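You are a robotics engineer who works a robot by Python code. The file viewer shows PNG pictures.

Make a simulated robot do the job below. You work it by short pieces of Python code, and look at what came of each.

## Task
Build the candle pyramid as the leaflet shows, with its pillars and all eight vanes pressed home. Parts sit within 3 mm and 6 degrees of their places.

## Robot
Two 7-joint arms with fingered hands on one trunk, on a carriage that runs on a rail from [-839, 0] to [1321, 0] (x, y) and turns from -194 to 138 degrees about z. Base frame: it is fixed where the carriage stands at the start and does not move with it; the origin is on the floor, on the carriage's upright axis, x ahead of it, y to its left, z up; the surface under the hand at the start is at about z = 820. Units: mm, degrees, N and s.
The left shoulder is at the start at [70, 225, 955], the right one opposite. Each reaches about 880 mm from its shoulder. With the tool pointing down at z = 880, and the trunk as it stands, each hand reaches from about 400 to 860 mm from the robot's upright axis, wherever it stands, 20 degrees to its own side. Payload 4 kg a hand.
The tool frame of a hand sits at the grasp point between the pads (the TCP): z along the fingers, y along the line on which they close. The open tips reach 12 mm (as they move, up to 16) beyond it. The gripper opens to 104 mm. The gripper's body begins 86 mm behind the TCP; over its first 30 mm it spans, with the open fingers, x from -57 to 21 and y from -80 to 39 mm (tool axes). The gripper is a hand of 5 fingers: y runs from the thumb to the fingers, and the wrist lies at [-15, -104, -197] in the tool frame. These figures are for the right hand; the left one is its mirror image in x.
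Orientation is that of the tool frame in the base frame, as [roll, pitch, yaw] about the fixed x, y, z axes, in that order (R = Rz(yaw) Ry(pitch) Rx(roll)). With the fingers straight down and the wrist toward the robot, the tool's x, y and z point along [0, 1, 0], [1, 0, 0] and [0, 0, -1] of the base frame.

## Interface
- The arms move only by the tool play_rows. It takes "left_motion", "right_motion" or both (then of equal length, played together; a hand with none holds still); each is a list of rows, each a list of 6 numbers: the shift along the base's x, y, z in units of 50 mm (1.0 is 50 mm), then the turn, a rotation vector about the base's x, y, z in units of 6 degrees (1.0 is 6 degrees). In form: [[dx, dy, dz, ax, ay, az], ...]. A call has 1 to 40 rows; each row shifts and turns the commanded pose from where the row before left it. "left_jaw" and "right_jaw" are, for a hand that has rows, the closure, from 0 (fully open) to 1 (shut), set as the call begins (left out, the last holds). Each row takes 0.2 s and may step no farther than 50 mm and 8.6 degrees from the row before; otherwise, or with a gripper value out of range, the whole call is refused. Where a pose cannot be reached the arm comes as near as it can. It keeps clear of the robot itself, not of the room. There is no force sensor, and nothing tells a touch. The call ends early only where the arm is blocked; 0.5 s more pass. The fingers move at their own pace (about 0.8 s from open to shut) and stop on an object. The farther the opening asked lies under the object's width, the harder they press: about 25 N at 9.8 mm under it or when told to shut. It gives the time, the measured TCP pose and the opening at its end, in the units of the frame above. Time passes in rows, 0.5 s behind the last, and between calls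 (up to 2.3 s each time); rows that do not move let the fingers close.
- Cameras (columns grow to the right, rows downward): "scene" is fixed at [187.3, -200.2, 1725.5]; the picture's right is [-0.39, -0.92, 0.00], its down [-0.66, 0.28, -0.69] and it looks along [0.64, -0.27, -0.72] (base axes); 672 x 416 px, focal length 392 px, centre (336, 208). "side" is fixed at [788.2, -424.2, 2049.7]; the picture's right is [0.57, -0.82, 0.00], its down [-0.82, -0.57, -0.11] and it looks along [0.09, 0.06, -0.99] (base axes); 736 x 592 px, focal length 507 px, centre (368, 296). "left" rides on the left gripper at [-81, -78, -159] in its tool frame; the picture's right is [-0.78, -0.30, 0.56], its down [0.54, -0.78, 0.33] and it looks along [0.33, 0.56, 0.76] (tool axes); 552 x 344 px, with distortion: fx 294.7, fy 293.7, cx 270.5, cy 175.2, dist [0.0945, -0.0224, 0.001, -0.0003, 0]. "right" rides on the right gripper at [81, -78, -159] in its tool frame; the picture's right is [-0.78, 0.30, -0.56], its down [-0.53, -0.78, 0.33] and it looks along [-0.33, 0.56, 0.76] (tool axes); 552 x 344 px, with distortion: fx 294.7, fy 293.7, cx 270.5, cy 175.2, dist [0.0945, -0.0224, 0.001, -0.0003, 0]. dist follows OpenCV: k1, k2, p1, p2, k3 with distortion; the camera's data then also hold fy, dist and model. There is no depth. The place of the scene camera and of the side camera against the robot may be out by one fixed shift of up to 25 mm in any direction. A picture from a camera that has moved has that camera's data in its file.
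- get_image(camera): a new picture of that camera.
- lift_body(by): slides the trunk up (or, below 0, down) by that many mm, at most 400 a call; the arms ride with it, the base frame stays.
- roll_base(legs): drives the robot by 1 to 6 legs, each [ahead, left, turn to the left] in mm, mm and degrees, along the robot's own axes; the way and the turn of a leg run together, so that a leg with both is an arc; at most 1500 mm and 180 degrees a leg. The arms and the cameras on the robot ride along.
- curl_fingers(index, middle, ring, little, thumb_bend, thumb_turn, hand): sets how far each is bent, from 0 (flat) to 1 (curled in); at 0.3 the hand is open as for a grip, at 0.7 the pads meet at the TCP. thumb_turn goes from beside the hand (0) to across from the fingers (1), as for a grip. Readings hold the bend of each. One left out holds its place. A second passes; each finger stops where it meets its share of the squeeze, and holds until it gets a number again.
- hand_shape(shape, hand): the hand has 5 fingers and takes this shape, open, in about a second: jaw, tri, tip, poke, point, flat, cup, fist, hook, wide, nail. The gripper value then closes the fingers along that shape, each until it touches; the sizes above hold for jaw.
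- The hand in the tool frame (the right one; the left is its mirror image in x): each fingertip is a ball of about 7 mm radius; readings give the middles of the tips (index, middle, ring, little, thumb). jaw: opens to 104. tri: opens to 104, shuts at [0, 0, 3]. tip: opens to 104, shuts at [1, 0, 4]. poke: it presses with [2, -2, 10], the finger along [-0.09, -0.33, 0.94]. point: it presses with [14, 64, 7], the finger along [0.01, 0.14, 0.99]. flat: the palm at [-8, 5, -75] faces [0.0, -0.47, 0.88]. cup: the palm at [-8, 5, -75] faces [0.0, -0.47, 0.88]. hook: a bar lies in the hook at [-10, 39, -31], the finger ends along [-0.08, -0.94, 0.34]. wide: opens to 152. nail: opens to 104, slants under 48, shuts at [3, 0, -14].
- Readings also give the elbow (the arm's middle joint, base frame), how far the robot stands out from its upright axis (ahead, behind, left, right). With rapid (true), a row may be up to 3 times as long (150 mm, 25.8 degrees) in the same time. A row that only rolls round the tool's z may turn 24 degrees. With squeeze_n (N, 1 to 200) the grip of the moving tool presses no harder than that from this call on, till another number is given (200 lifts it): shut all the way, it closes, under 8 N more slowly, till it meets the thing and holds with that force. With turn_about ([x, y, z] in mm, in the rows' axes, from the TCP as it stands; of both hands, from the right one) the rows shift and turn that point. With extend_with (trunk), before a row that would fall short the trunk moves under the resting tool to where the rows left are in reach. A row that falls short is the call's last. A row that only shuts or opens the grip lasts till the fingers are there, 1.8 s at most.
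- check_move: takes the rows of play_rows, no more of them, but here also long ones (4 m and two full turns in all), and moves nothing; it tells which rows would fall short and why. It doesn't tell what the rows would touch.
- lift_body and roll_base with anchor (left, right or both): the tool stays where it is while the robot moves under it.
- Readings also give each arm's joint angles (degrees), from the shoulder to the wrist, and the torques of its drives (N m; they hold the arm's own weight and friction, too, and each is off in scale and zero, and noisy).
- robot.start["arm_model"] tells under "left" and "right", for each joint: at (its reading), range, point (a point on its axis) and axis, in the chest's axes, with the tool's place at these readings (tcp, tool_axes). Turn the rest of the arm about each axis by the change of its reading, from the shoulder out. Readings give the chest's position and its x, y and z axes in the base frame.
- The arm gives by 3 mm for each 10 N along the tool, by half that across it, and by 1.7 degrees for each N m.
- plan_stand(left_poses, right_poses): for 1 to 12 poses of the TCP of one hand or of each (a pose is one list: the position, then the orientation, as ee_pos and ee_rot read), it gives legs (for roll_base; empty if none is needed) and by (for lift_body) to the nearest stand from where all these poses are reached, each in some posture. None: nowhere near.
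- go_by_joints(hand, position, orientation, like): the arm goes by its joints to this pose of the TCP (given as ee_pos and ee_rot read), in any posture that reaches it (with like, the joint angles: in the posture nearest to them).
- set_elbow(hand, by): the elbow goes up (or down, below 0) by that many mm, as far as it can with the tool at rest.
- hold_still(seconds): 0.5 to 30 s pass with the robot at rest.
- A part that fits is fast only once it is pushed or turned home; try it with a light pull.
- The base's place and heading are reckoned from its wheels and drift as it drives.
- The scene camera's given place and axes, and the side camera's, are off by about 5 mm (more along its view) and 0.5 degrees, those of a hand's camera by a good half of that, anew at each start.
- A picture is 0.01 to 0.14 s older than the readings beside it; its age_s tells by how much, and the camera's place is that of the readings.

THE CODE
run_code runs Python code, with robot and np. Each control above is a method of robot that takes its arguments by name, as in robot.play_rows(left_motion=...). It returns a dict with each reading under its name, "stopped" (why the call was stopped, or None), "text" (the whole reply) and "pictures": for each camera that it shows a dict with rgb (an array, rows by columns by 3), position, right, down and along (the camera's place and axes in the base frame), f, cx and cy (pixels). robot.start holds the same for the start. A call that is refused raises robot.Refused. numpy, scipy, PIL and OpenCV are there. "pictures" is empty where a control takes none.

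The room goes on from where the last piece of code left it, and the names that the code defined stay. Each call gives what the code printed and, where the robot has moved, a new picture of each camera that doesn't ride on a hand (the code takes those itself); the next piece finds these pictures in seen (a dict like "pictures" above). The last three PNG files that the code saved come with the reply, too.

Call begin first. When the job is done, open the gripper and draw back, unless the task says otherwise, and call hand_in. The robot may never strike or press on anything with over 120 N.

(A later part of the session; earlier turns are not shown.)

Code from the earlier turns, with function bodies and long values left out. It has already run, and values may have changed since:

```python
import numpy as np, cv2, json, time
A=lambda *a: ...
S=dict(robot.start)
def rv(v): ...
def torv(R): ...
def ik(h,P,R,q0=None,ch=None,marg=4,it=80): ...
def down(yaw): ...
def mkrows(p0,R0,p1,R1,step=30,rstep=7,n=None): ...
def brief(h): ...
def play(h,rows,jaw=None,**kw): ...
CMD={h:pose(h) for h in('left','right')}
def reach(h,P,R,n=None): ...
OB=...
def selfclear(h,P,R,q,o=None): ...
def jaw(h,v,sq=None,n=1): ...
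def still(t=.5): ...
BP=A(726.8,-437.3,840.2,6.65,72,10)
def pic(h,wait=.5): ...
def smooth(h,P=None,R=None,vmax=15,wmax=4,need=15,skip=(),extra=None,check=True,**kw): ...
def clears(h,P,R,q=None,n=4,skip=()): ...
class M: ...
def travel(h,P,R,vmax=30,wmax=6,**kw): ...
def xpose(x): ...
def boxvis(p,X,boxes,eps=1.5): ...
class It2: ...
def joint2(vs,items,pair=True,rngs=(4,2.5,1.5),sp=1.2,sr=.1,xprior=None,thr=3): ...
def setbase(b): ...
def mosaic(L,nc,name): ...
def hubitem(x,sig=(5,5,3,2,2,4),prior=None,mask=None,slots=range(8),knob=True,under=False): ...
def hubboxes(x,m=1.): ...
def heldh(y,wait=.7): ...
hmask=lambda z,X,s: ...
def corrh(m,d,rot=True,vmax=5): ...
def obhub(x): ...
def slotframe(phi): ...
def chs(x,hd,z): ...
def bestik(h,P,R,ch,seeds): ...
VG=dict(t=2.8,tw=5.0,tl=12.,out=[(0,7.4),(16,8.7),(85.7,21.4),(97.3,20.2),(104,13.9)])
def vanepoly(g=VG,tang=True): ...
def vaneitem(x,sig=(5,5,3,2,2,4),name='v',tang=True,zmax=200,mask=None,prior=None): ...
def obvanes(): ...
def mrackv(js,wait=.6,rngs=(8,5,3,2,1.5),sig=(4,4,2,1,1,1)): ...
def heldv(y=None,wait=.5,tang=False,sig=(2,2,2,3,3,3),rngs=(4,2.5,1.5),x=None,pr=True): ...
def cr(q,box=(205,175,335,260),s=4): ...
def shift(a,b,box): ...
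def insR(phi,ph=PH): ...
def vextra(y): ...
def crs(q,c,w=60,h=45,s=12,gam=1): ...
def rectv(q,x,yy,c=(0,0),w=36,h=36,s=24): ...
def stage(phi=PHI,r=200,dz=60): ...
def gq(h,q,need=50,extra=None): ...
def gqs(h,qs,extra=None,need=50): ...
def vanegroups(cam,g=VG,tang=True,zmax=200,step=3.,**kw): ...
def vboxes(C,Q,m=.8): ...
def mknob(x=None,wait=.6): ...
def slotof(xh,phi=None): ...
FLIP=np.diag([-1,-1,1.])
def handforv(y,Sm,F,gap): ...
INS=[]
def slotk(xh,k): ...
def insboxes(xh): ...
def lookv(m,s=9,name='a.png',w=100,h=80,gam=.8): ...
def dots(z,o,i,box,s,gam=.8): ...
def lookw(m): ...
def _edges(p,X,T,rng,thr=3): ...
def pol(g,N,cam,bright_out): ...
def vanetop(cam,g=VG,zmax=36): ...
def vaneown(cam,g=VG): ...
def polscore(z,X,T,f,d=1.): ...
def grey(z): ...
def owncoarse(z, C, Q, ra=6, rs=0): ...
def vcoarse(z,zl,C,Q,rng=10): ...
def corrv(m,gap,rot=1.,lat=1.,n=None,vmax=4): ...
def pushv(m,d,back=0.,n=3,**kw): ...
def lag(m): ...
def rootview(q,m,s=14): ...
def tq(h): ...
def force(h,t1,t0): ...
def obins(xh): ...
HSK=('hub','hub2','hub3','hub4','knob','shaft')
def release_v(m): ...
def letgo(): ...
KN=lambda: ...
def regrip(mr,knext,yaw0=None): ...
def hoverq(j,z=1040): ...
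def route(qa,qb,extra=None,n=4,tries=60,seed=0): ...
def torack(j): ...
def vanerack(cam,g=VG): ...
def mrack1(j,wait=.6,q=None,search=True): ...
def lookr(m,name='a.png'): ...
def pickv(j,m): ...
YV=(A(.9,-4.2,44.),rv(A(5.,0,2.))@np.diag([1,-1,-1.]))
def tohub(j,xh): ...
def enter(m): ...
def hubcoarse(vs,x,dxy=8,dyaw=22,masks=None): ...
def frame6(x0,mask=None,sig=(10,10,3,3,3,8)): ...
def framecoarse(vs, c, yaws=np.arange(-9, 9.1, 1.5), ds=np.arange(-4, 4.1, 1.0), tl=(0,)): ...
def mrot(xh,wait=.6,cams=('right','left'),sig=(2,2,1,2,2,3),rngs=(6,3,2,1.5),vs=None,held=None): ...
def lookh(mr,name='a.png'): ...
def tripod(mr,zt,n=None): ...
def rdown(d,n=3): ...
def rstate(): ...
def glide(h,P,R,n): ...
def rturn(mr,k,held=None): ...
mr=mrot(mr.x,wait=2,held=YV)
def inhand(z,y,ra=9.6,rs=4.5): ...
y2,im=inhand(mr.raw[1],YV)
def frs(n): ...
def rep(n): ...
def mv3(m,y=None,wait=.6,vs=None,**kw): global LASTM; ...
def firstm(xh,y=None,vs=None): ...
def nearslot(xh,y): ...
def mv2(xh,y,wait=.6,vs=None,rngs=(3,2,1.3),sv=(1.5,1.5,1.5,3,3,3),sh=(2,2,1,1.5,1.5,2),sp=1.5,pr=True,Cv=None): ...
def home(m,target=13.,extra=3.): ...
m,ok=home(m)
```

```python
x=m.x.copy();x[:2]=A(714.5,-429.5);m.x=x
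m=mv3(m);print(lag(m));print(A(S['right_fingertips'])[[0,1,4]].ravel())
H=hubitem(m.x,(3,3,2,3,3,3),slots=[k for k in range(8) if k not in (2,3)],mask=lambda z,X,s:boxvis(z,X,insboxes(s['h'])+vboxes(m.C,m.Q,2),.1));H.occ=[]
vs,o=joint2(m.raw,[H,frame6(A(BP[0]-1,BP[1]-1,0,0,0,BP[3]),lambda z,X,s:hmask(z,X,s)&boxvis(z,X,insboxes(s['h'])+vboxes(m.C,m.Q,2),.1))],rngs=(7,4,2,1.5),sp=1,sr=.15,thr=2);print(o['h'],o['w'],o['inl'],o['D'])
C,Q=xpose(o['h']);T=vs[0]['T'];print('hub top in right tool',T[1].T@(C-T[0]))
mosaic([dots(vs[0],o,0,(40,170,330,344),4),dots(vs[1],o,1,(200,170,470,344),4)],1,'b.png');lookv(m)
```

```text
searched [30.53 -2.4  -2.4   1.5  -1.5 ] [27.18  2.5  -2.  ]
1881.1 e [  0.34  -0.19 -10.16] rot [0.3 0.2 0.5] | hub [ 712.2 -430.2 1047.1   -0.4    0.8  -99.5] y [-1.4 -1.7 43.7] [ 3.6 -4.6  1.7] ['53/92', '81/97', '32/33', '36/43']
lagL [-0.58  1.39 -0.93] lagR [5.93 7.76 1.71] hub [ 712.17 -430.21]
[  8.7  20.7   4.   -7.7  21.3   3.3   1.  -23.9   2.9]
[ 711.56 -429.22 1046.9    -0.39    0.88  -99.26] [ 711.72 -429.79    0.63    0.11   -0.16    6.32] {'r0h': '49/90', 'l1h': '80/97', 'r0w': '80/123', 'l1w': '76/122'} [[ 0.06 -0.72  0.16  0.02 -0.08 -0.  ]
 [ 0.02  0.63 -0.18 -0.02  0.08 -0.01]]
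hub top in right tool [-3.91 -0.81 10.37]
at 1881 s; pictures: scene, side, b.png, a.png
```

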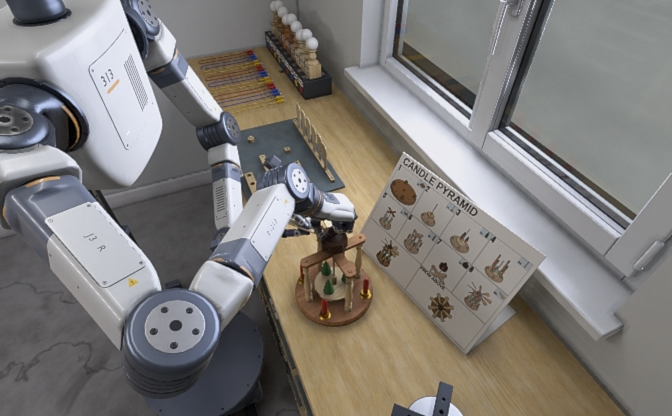

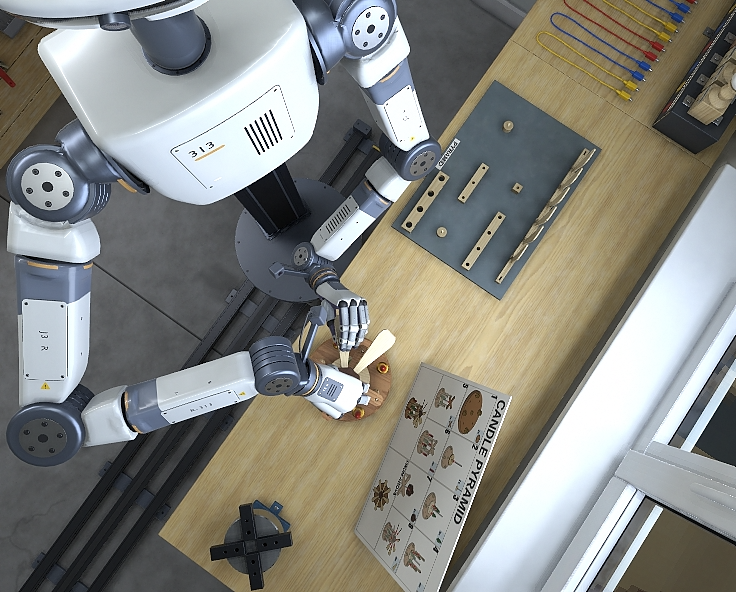

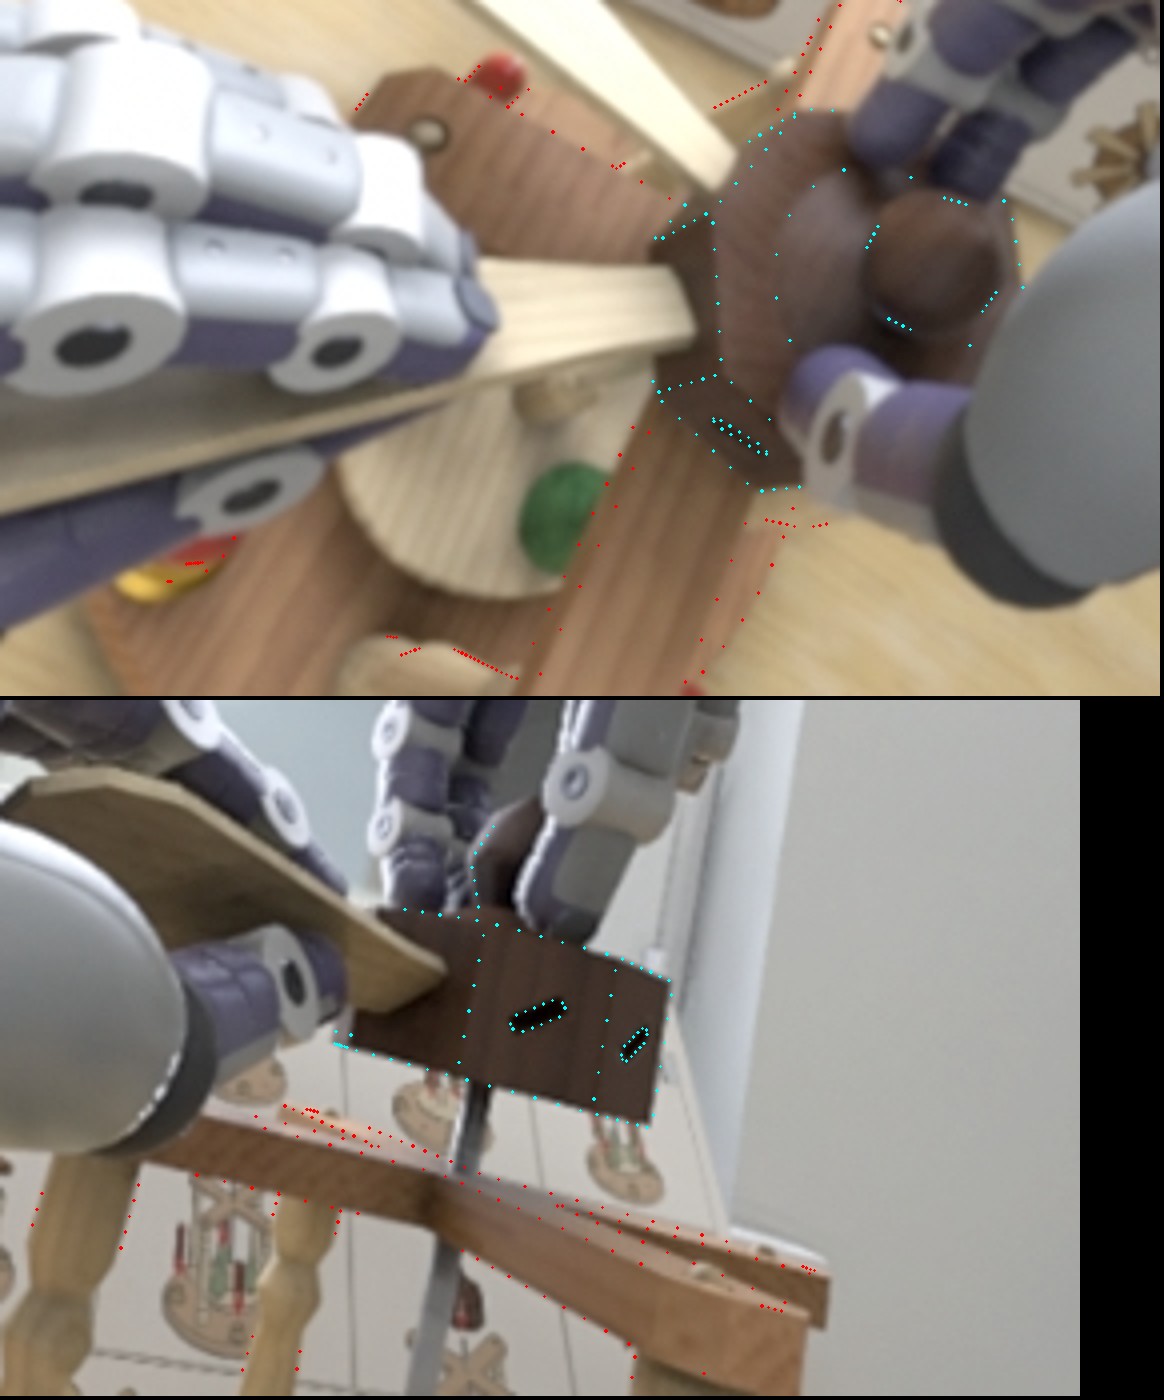

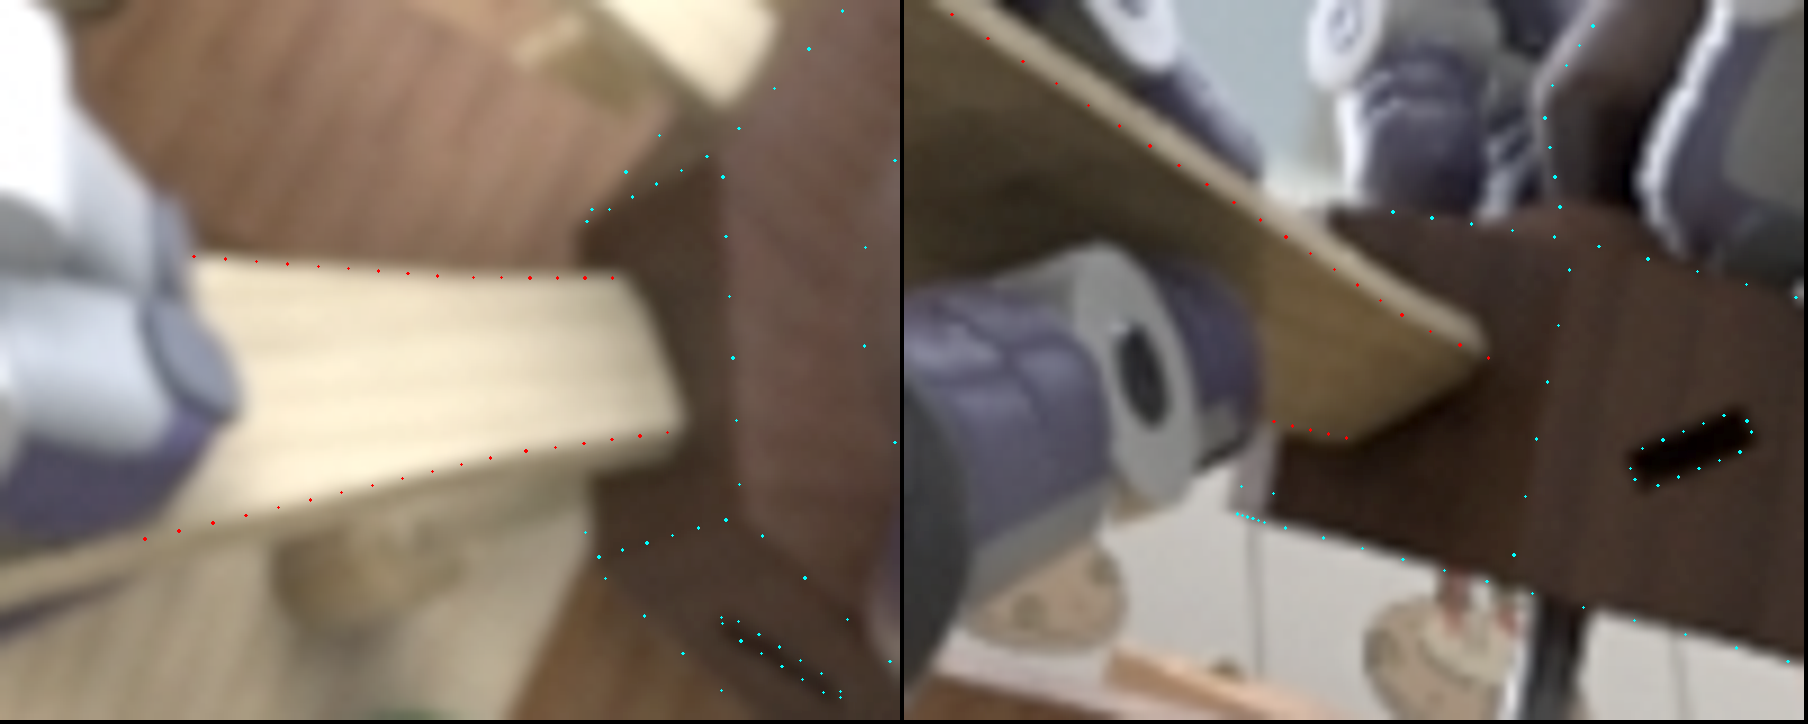

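```python
pushv(m,1.5,n=2);m=mv3(m);t0=tq('left');r2=m.raw[0];print(lag(m))
pushv(m,-4.5,-1,n=3);m=mv3(m);print(m.F.T@force('left',tq('left'),t0),lag(m));r3=m.raw[0]
pushv(m,-1.5,0,n=2);m=mv3(m);print(m.F.T@force('left',tq('left'),t0),lag(m));r4=m.raw[0]
mosaic([rootview(r,m) for r in (r2,r3,r4)],3,'b.png')
pushv(m,4.5,1,n=3)
```

```text
1882.2 e [ 0.45  0.04 -9.58] rot [ 0.5  0.2 -0.1] | hub [ 711.2 -430.2 1046.7   -0.4    1.4  -99.8] y [-0.6 -1.4 43.2] [ 3.2 -5.1  1.9] ['52/91', '81/98', '32/34', '36/43']
lagL [-0.11  1.3   0.14] lagR [4.7  8.01 0.91] hub [ 711.16 -430.18]
1883.9 e [ 0.27 -0.06 -3.68] rot [ 0.4 -1.1 -0.4] | hub [ 710.8 -431.2 1046.4   -0.6    1.   -98.2] y [-1.2 -1.1 43. ] [ 2.5 -5.   2.5] ['54/93', '80/100', '38/45', '44/48']
[ 3.01  0.25 -1.27] lagL [-0.65 -0.28  0.03] lagR [ 5.55  7.6  -0.8 ] hub [ 710.79 -431.16]
  searched [32.36 -0.6  -1.2   0.75 -1.5 ] [37.05 -0.5  -0.5 ]
1885.4 e [ 0.41  0.08 -2.46] rot [ 0.8 -0.  -1.9] | hub [ 710.7 -431.  1046.2   -0.3    0.9  -98.5] y [-1.4 -1.1 43.4] [ 2.5 -4.3  4.1] ['57/97', '79/100', '31/47', '40/48']
[ 2.45  0.34 -0.06] lagL [-0.43 -0.87  0.67] lagR [ 5.61  7.56 -0.84] hub [ 710.74 -431.05]
at 1887 s; pictures: scene, side, b.png
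```

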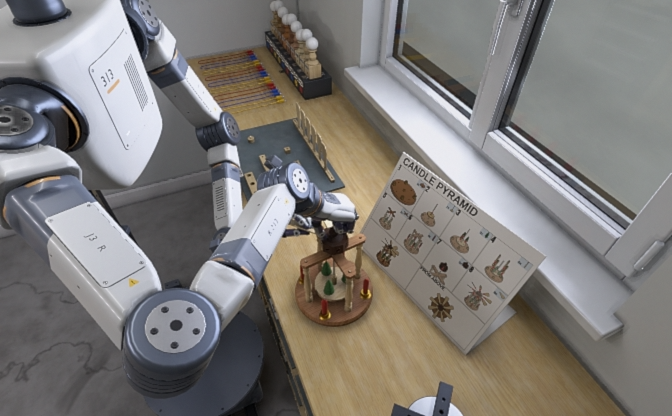

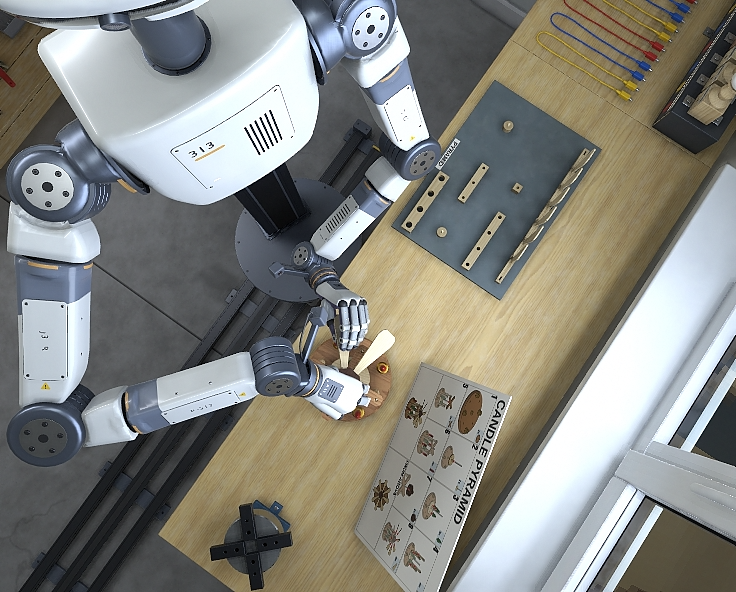

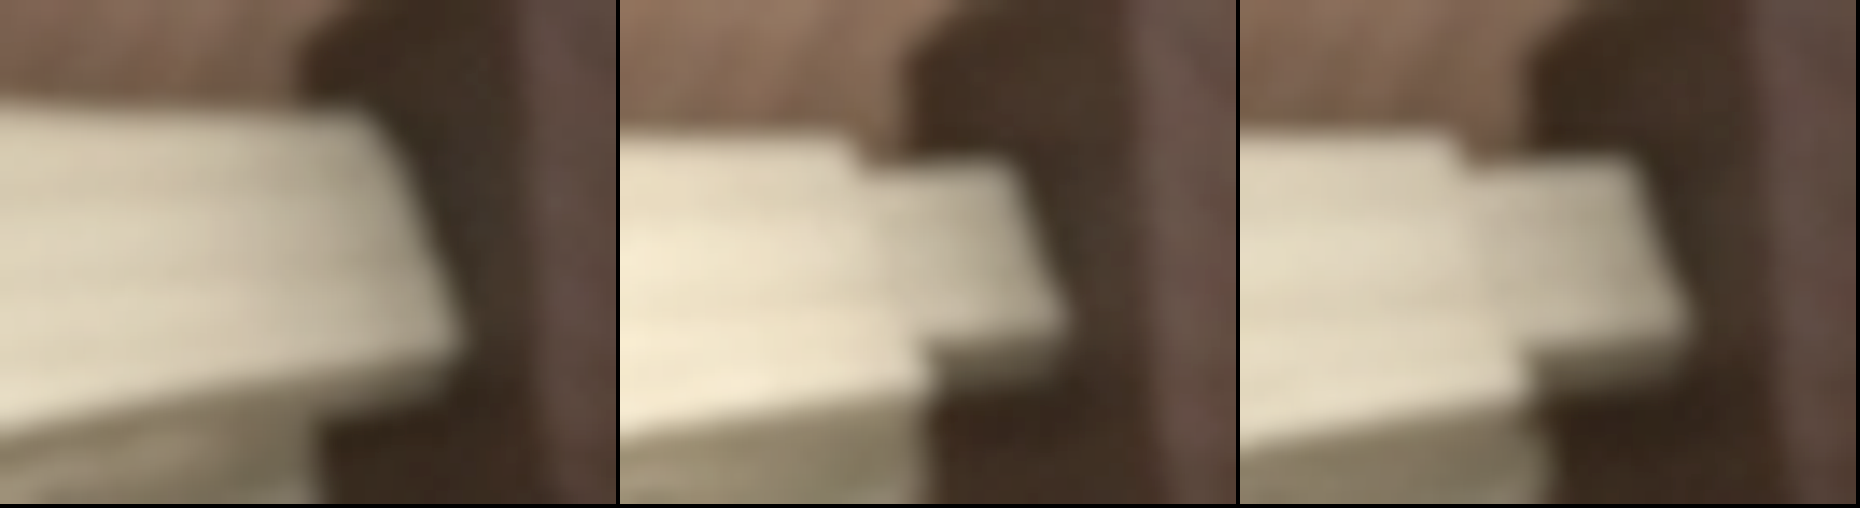

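```python
b=BP.copy();b[[0,1,3]]=o['w'][[0,1,5]];setbase(b);HC_=A(BP[0],BP[1],1032.5);OB['knob']=('o',A(BP[0],BP[1],1062.5),np.eye(3),A(12,12,16.))
rdown(-17,n=7);m=mv3(m)
mr=mrot(m.x,vs=m.raw,held=m.y)
T=mr.T;p0,R0=CMD['right'];P=p0+A(BP[0],BP[1],1046.5+19)-T[0];print(reach('right',P,down(-114))[0],selfclear('right',P,down(-114),ik('right',P,down(-114))[0]))
glide('right',P,down(-114),12)
m=mv3(m);mr=mrot(m.x,vs=m.raw,held=m.y);print(brief('right'));lookv(m)
```

```text
1889.0 e [  0.24  -0.25 -11.17] rot [-0.3 -0.6 -0.7] | hub [ 711.3 -430.4 1046.5   -0.1    1.8  -98.2] y [-2.2 -1.4 43.4] [ 2.7 -4.7  2.1] ['58/89', '83/98', '29/32', '41/43']
hub [ 712.  -429.3 1046.4   -0.1    2.1  -98. ] top in tool [-1.8  0.6 19.3] ['55/82', '78/95', '72/116', '91/116'] D [[1.0, 0.6, -0.3], [0.6, 1.0, -0.5]] yaw 6.2
True 38.29975578242501
1892.5 e [  0.2   -0.15 -11.24] rot [-0.5 -0.6 -1.7] | hub [ 711.9 -430.8 1046.6    1.     2.5  -98.2] y [-1.8 -0.8 43.6] [ 3.2 -4.8  1.8] ['53/84', '87/103', '31/32', '38/43']
hub [ 712.  -430.4 1046.3    1.2    2.5  -98.5] top in tool [ 1.3 -0.9 18.7] ['51/76', '81/99', '84/124', '90/117'] D [[-0.4, 0.6, -0.5], [0.4, 1.3, -0.4]] yaw 6.3
right pos [ 710.3 -430.9 1065.9] rot [179.9  -0.1 -23.9] gap 33.3 q [ 62.  36. -84. 118.  28. -87.  84.]
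at 1893 s; pictures: scene, side, a.png
```

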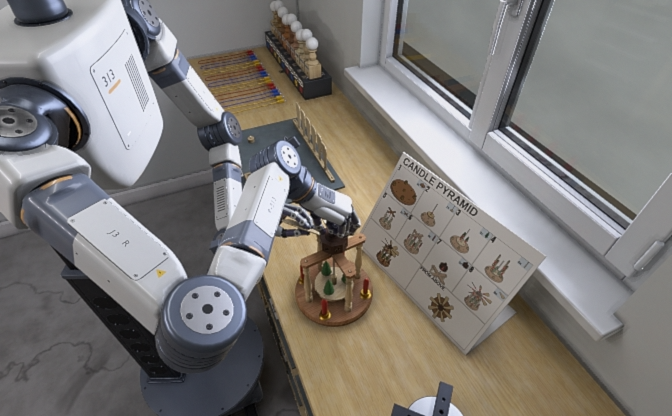

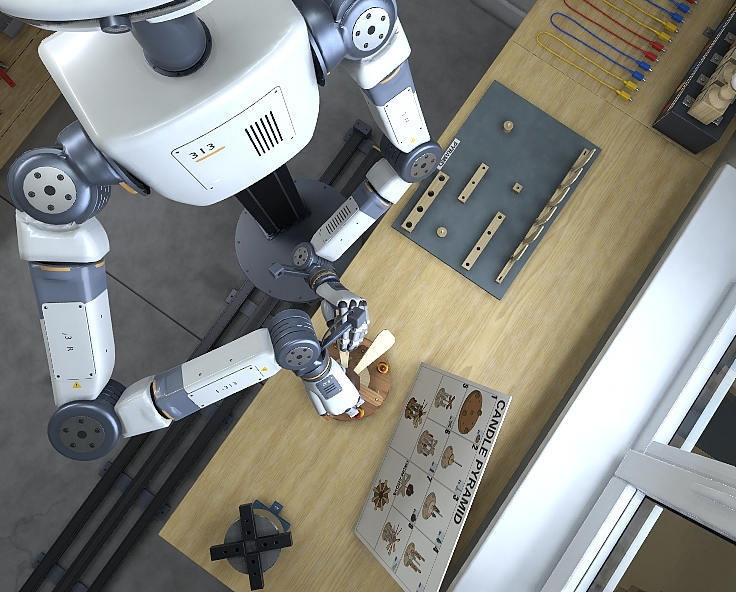

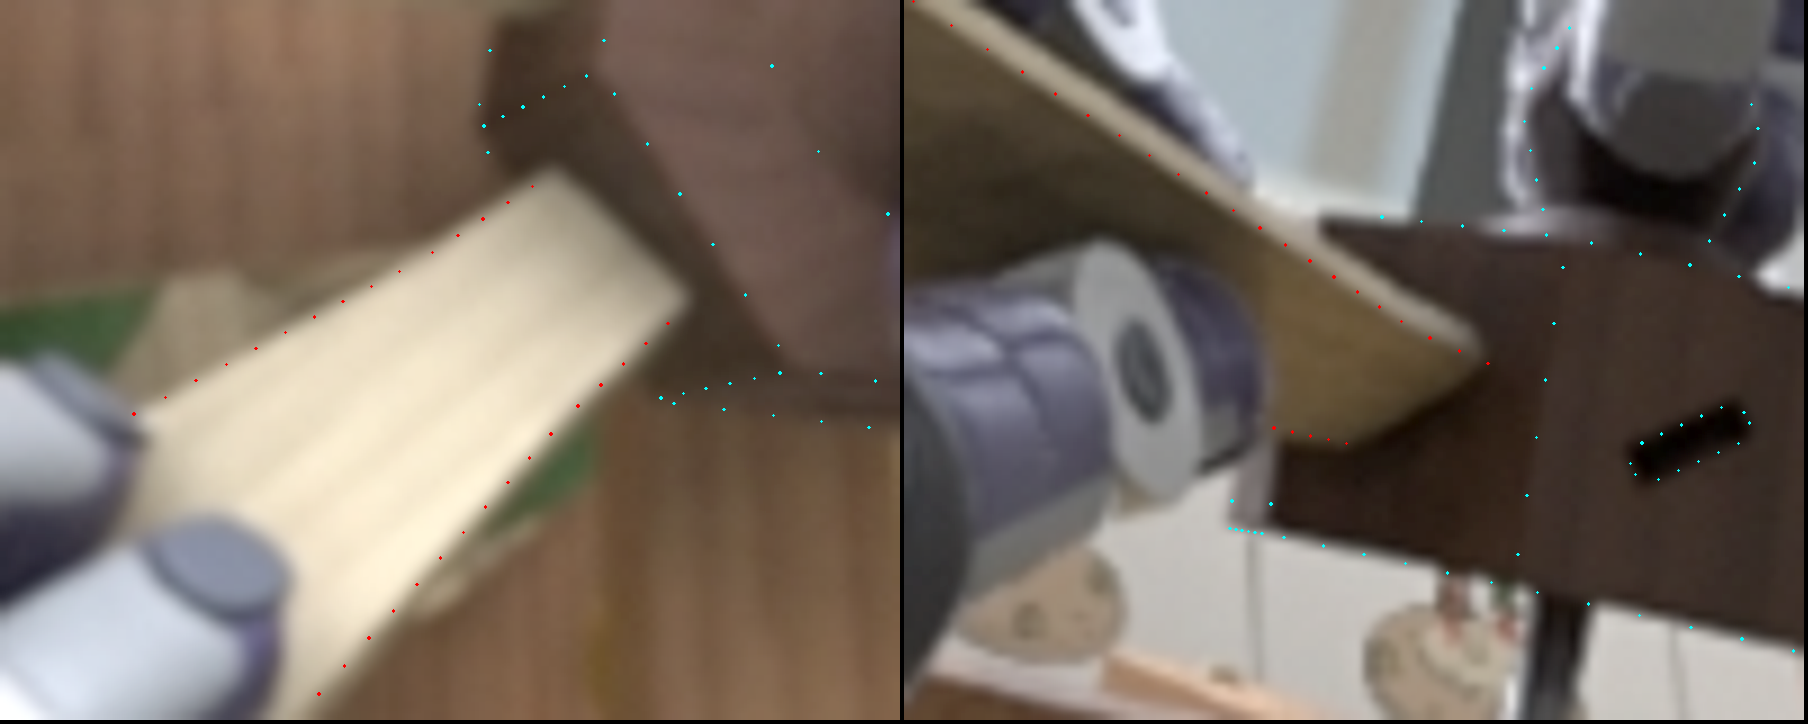

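```python
def cage(mr,zt):
    T=mr.T;C,Q=xpose(mr.x);tg=(C+Q@A(0,0,10))*.6+A(BP[0],BP[1],1056.5)*.4;tg[2]=1046.5
    d=tg-(T[0]+T[1]@A(0,.3,zt));p0,R0=CMD['right']
    if np.linalg.norm(d)>5: smooth('right',p0+d,vmax=7,check=False)
    else: play('right',mkrows(p0,R0,p0+d,R0,n=3))
cage(mr,16.5);print(jaw('right',.84,sq=12,n=3),A(S['right_fingertips'])[[0,1,4]].ravel())
mr=mrot(mr.x,held=m.y);TQ0=tq('right');rstate()
for i in range(3):
    rdown(2.7);mr=mrot(mr.x,held=m.y);rstate()
mosaic([cr(mr.raw[0],(160,170,330,310),5),cr(mr.raw[1],(280,190,400,300),7)],2,'a.png')
```

```text
18.8 [  9.   15.2   3.5  -7.8  13.9   3.    0.5 -15.4   1.7]
hub [ 712.1 -430.5 1046.4    0.7    2.5  -98.4] top in tool [ 0.6  0.4 15. ] ['51/68', '83/98', '85/125', '90/117'] D [[-1.1, 0.6, -0.4], [0.5, 1.4, -0.5]] yaw 6.3
   F [0. 0. 0.] lag [-1.   0.6  0.1] [  8.4  15.3   3.9  -9.1  13.3   2.9   0.3 -15.9   2.6]
hub [ 712.5 -430.4 1046.2    0.9    2.5  -98.2] top in tool [ 0.7 -0.2 14. ] ['47/66', '83/98', '77/125', '90/117'] D [[-0.5, -1.0, -0.6], [0.4, 1.3, -0.5]] yaw 6.3
   F [ 0.6  0.3 -3.2] lag [-2.6  1.   1.6] [  9.   13.5   4.2  -9.2  14.4   2.5   0.4 -16.8   2.6]
hub [ 712.9 -430.3 1046.2    1.2    2.5  -98.1] top in tool [ 0.6 -1.1 13. ] ['48/68', '78/98', '70/123', '88/117'] D [[-0.2, 0.0, -1.4], [0.2, 1.3, -0.2]] yaw 6.3
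   F [ 1.1  1.  -6.1] lag [-1.8 -1.3  3.1] [  9.   13.5   4.2  -8.9  12.8   1.6   0.4 -16.8   2.6]
hub [ 712.7 -429.6 1046.2    0.8    1.5  -98.4] top in tool [ 0.6 -2.  12.7] ['45/68', '79/95', '76/121', '89/117'] D [[0.3, -0.4, -0.7], [0.3, 1.1, 0.2]] yaw 6.3
   F [ 1.8  1.5 -9.7] lag [-1.9  0.1  5.4] [  9.   13.5   4.2 -10.   11.6   1.9  -0.5 -18.1   3.6]
at 1901 s; pictures: scene, side, a.png
```

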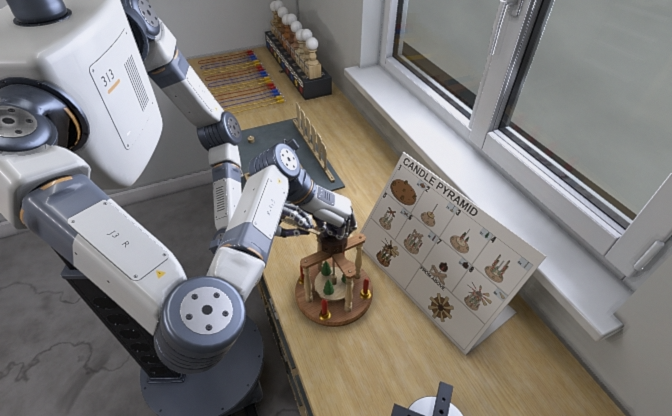

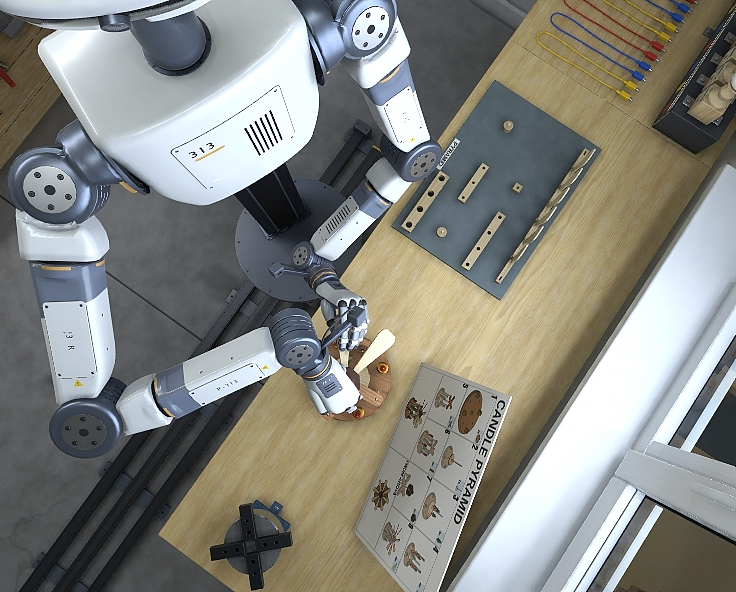

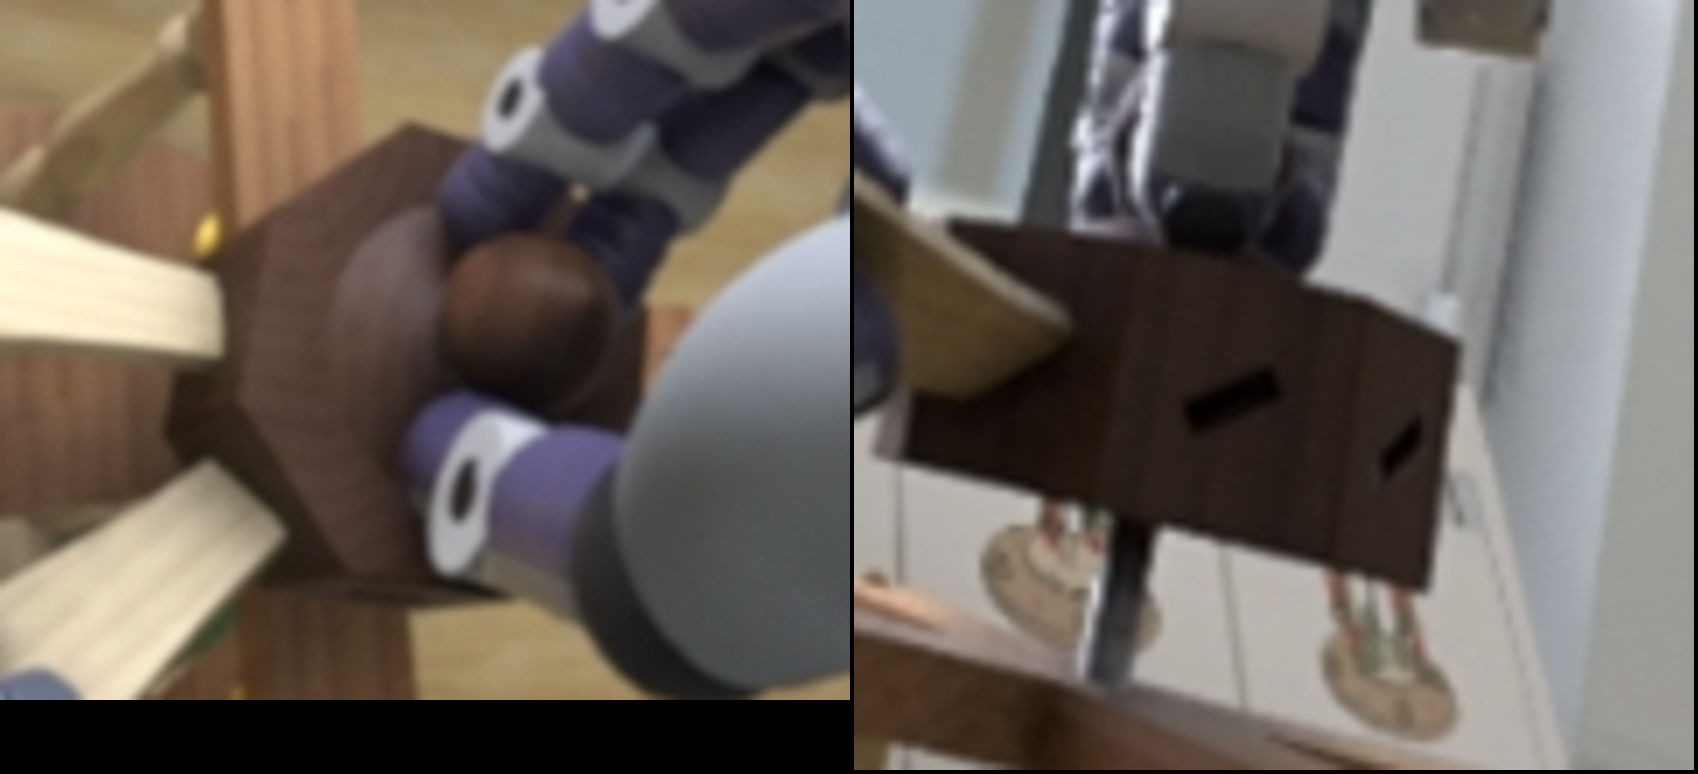

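```python
def press(m,t0,target=12.5,extra=1.5):
    F=lambda:(m.F.T@force('left',tq('left'),t0[0]),m.F.T@force('right',tq('right'),t0[1]));x0=m.x.copy()
    dl=dr=0;f=F()
    for d,b in ((3,1.8),(2.5,1.6),(1.5,1.2),(1.5,1.),(1.2,.8),(1.2,.8)):
        pushv(m,d,b,n=4);dl+=d;dr+=b
        try: m=mv3(m,wait=.7)
        except RuntimeError: pushv(m,-dl*.7,-dr*.7,n=4);raise
        f=F();print('    F',*f,lag(m))
        if np.linalg.norm(m.x[:2]-x0[:2])>5.5 or abs(m.x[5]-x0[5])>6: print('hub gives way');break
        if -f[0][2]>target: break
    r1=m.raw[0];fmax=-f[0][2]
    pushv(m,-dl*.65,-dr*.8,n=4);m=mv3(m);f=F();print('    eased F',*f);r2=m.raw[0];ok=False;back=0
    for i in range(5):
        pushv(m,-1.6,-.3,n=2);back+=1.6;m=mv3(m);f=F();print('    pull F',*f,lag(m))
        if m.e[2]>-9.: break
        if f[0][2]>2.8: ok=True;break
    r3=m.raw[0]
    if ok: pushv(m,2.6,.5,n=2)
    mosaic([rootview(r,m) for r in (r1,r2,r3)],3,'b.png');print('pressed with %.1f N, fast:'%fmax,ok);return m,ok
rdown(1.5);m=mv3(m);t0=tq('left'),tq('right');print(lag(m))
m,ok=press(m,t0)
```

```text
1902.6 e [  0.24  -0.44 -11.84] rot [-0.7 -0.9 -0.8] | hub [ 713.3 -429.6 1046.4    0.6    1.5  -98. ] y [-1.1 -1.3 44.1] [ 3.8 -4.5  2.1] ['51/77', '79/101', '27/32', '40/41']
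lagL [-0.36 -0.29 -0.02] lagR [ 4.63  4.96 -1.18] hub [ 713.32 -429.59]
1904.5 e [  0.23  -0.34 -11.62] rot [-0.7 -0.8 -0.9] | hub [ 713.1 -430.4 1046.     0.4    1.9  -97.8] y [-1.3 -0.9 43.5] [ 3.1 -4.5  2. ] ['48/74', '85/102', '26/32', '39/41']
    F [ 0.44  1.59 -1.62] [-0.11  0.02  2.89] lagL [-1.42 -0.73  2.45] lagR [ 4.72  5.33 -2.79] hub [ 713.06 -430.38]
1906.6 e [  0.12  -0.27 -11.59] rot [-0.8 -0.8 -1.1] | hub [ 712.4 -431.8 1046.1    0.6    2.4  -97. ] y [-1.2 -0.6 43.3] [ 2.7 -4.   1.8] ['53/82', '80/102', '26/31', '38/41']
    F [ 0.33  0.39 -3.94] [-1.57 -1.2   3.92] lagL [-0.46 -0.13  2.5 ] lagR [ 6.13  5.6  -3.9 ] hub [ 712.36 -431.81]
1908.4 e [  0.11  -0.21 -11.4 ] rot [-0.7 -0.5 -1.3] | hub [ 712.6 -432.3 1046.3    0.5    2.5  -96.5] y [-0.4  0.1 43.4] [ 2.1 -3.5  1.8] ['49/74', '82/101', '28/32', '36/42']
    F [ 0.64  1.69 -6.38] [-2.57 -1.75  6.56] lagL [-0.12 -0.11  4.1 ] lagR [ 5.73  7.84 -5.11] hub [ 712.6  -432.31]
1910.5 e [  0.16  -0.35 -11.62] rot [-0.8 -0.6 -1. ] | hub [ 712.6 -432.5 1046.4    0.2    2.5  -96.3] y [-0.7 -0.  43.1] [ 2.  -3.5  1.8] ['47/78', '81/101', '25/32', '38/41']
    F [ 0.88  1.68 -8.59] [-1.81 -1.15  8.78] lagL [-1.08 -0.28  4.85] lagR [ 6.11  6.13 -6.17] hub [ 712.55 -432.52]
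  searched [28.06 -0.6  -0.6   1.5  -1.5 ] [27.26 -1.5  -1.  ]
1912.5 e [  0.27  -0.48 -11.79] rot [-0.7 -0.8 -0.7] | hub [ 712.8 -432.4 1046.8   -0.3    2.6  -97. ] y [-0.9 -0.3 43.4] [ 2.  -4.6  1.9] ['56/80', '86/101', '21/31', '39/41']
    F [ 0.54  2.11 -9.63] [-1.54 -1.15 10.23] lagL [-1.44 -0.23  5.76] lagR [ 5.51  6.93 -7.97] hub [ 712.79 -432.44]
  searched [27.77 -0.6  -0.6   1.5  -1.5 ] [26.98 -1.   -1.  ]
1914.2 e [  0.24  -0.26 -11.72] rot [-0.5 -1.  -0.6] | hub [ 712.8 -432.5 1046.4   -0.6    2.8  -96.7] y [-0.8  0.2 43.1] [ 1.2 -4.6  1.9] ['51/71', '80/100', '22/29', '38/41']
    F [  0.16   1.1  -11.08] [-1.67 -0.96 10.91] lagL [-1.33 -1.39  6.62] lagR [ 5.15  6.12 -6.23] hub [ 712.8  -432.53]
1916.2 e [  0.1   -0.09 -11.49] rot [-0.5 -0.8 -1.3] | hub [ 713.5 -431.7 1046.5    0.5    2.3  -96.7] y [-0.9 -0.4 43.1] [ 2.2 -3.9  2.2] ['49/79', '80/102', '30/32', '38/42']
    eased F [ 0.5   1.01 -2.57] [-0.42 -1.44  2.52]
1917.7 e [  0.1   -0.2  -11.53] rot [-0.6 -0.7 -1.4] | hub [ 713.8 -431.5 1046.6    0.7    2.5  -97.1] y [-0.9 -0.4 43.7] [ 2.5 -4.   1.9] ['54/78', '81/102', '30/32', '38/41']
    pull F [0.15 0.28 0.66] [-1.07 -2.04 -0.14] lagL [-0.64 -0.41  1.29] lagR [ 5.45  7.58 -1.03] hub [ 713.83 -431.45]
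1919.2 e [  0.16   0.15 -11.25] rot [-0.6 -0.5 -1.7] | hub [ 714.5 -430.7 1046.7    1.3    2.4  -96.9] y [-1.  -0.9 42.4] [ 2.8 -3.3  1.9] ['52/79', '78/99', '30/32', '37/41']
    pull F [-1.18  0.77  1.57] [ 1.19 -0.45  0.29] lagL [0.25 0.57 0.65] lagR [ 4.69  5.52 -1.05] hub [ 714.47 -430.66]
1920.7 e [  0.12  -0.02 -11.17] rot [-0.5 -0.5 -1.8] | hub [ 715.  -429.4 1046.3    1.2    2.6  -97.5] y [-0.8 -0.8 43.2] [ 2.8 -4.   1.7] ['53/79', '85/99', '29/32', '37/43']
    pull F [-0.14  0.5   1.62] [ 1.23 -0.18  1.3 ] lagL [-0.49 -0.09  0.44] lagR [ 3.32  4.4  -2.19] hub [ 714.98 -429.43]
1922.4 e [  0.12  -0.07 -11.15] rot [-0.5 -0.5 -1.8] | hub [ 715.1 -429.  1046.3    1.     2.7  -98.5] y [-1.7 -1.1 43.6] [ 3.2 -4.9  1.8] ['48/79', '85/99', '29/31', '37/43']
    pull F [ 0.08 -0.4   2.86] [ 1.95  0.63 -0.96] lagL [-1.4  -0.76 -0.72] lagR [ 3.08  6.1  -1.7 ] hub [ 715.07 -429.01]
pressed with 11.1 N, fast: True
at 1923 s; pictures: scene, side, b.png
```

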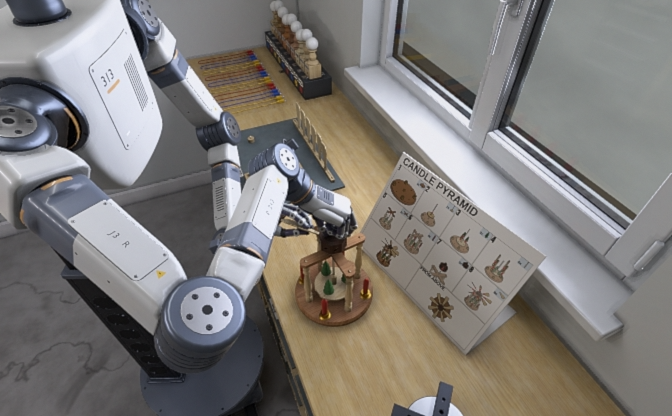

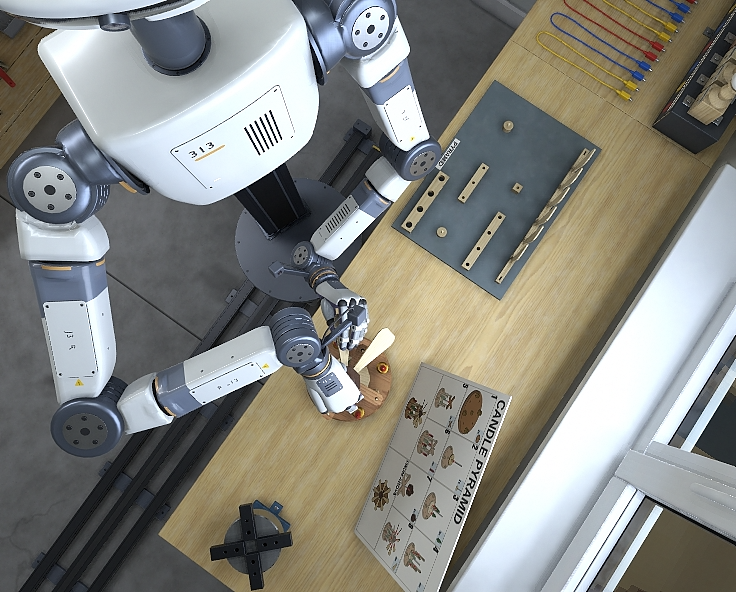

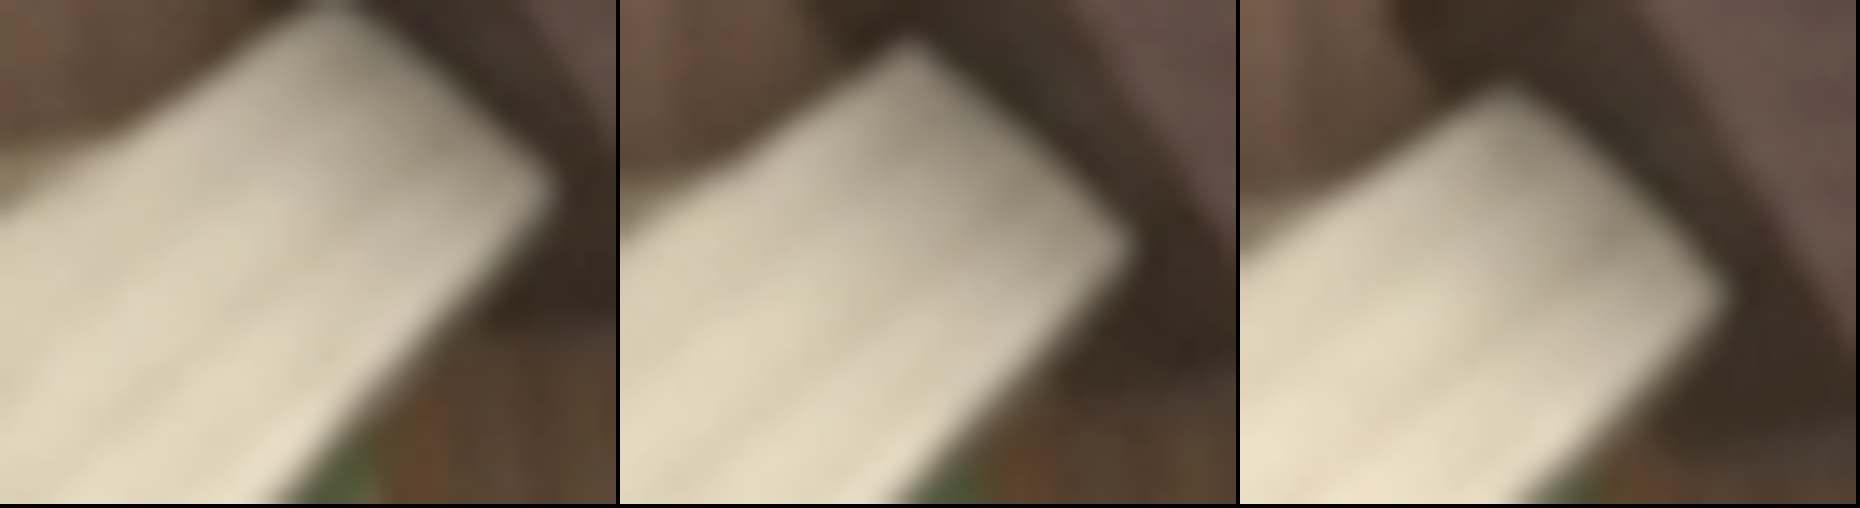

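```python
Fq=lambda m,t0:(m.F.T@force('left',tq('left'),t0[0]),m.F.T@force('right',tq('right'),t0[1]))
pushv(m,9.5,5.5,n=6);x=m.x.copy();x[:2]=A(712.8,-432.3);m.x=x;m=mv3(m);print('    F',*Fq(m,t0))
pushv(m,3.5,2.8,n=4);m=mv3(m);print('    F',*Fq(m,t0))
pushv(m,-11.5,-8.3,n=6);m=mv3(m);print('    F',*Fq(m,t0),lag(m))
release_v(m);print(INS)
mr=mrot(m.x);lookh(mr)
```

```text
1925.8 e [  0.25  -0.25 -12.01] rot [-0.5 -1.1 -0.5] | hub [ 711.  -431.1 1046.4   -1.     2.6  -97.7] y [-1.6 -0.2 43.6] [ 1.9 -5.8  2.3] ['44/65', '78/98', '25/30', '40/41']
    F [ 0.26  0.64 -7.61] [-0.15 -1.07  8.54]
1927.9 e [  0.44  -0.43 -12.02] rot [-0.7 -1.3 -0.4] | hub [ 710.7 -431.8 1046.2   -1.1    2.7  -96.9] y [-2.   0.3 42.2] [ 1.5 -5.3  2.3] ['41/69', '82/96', '21/27', '37/40']
    F [  2.01   2.45 -13.23] [-2.5  -0.59 11.9 ]
1930.2 e [  0.17   0.34 -11.05] rot [-0.5 -0.6 -1.8] | hub [ 712.6 -430.3 1046.4    0.9    2.2  -98.1] y [-1.7 -0.1 41.3] [ 3.2 -4.5  2.4] ['52/75', '84/97', '27/29', '37/42']
    F [-0.38  0.26  0.78] [ 1.29 -0.78 -1.22] lagL [-1.81 -0.37 -0.08] lagR [ 2.73  6.23 -1.81] hub [ 712.62 -430.28]
gap 18.5
[2, 3]
hub [ 712.6 -429.8 1046.7    1.5   -0.3  -98.9] top in tool [-2.  -1.4 12.4] ['48/74', '72/107', '84/143', '91/148'] D [[-0.2, -0.6, 0.7], [0.4, 1.8, 0.6]] yaw 6.3
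at 1936 s; pictures: scene, side, a.png
```

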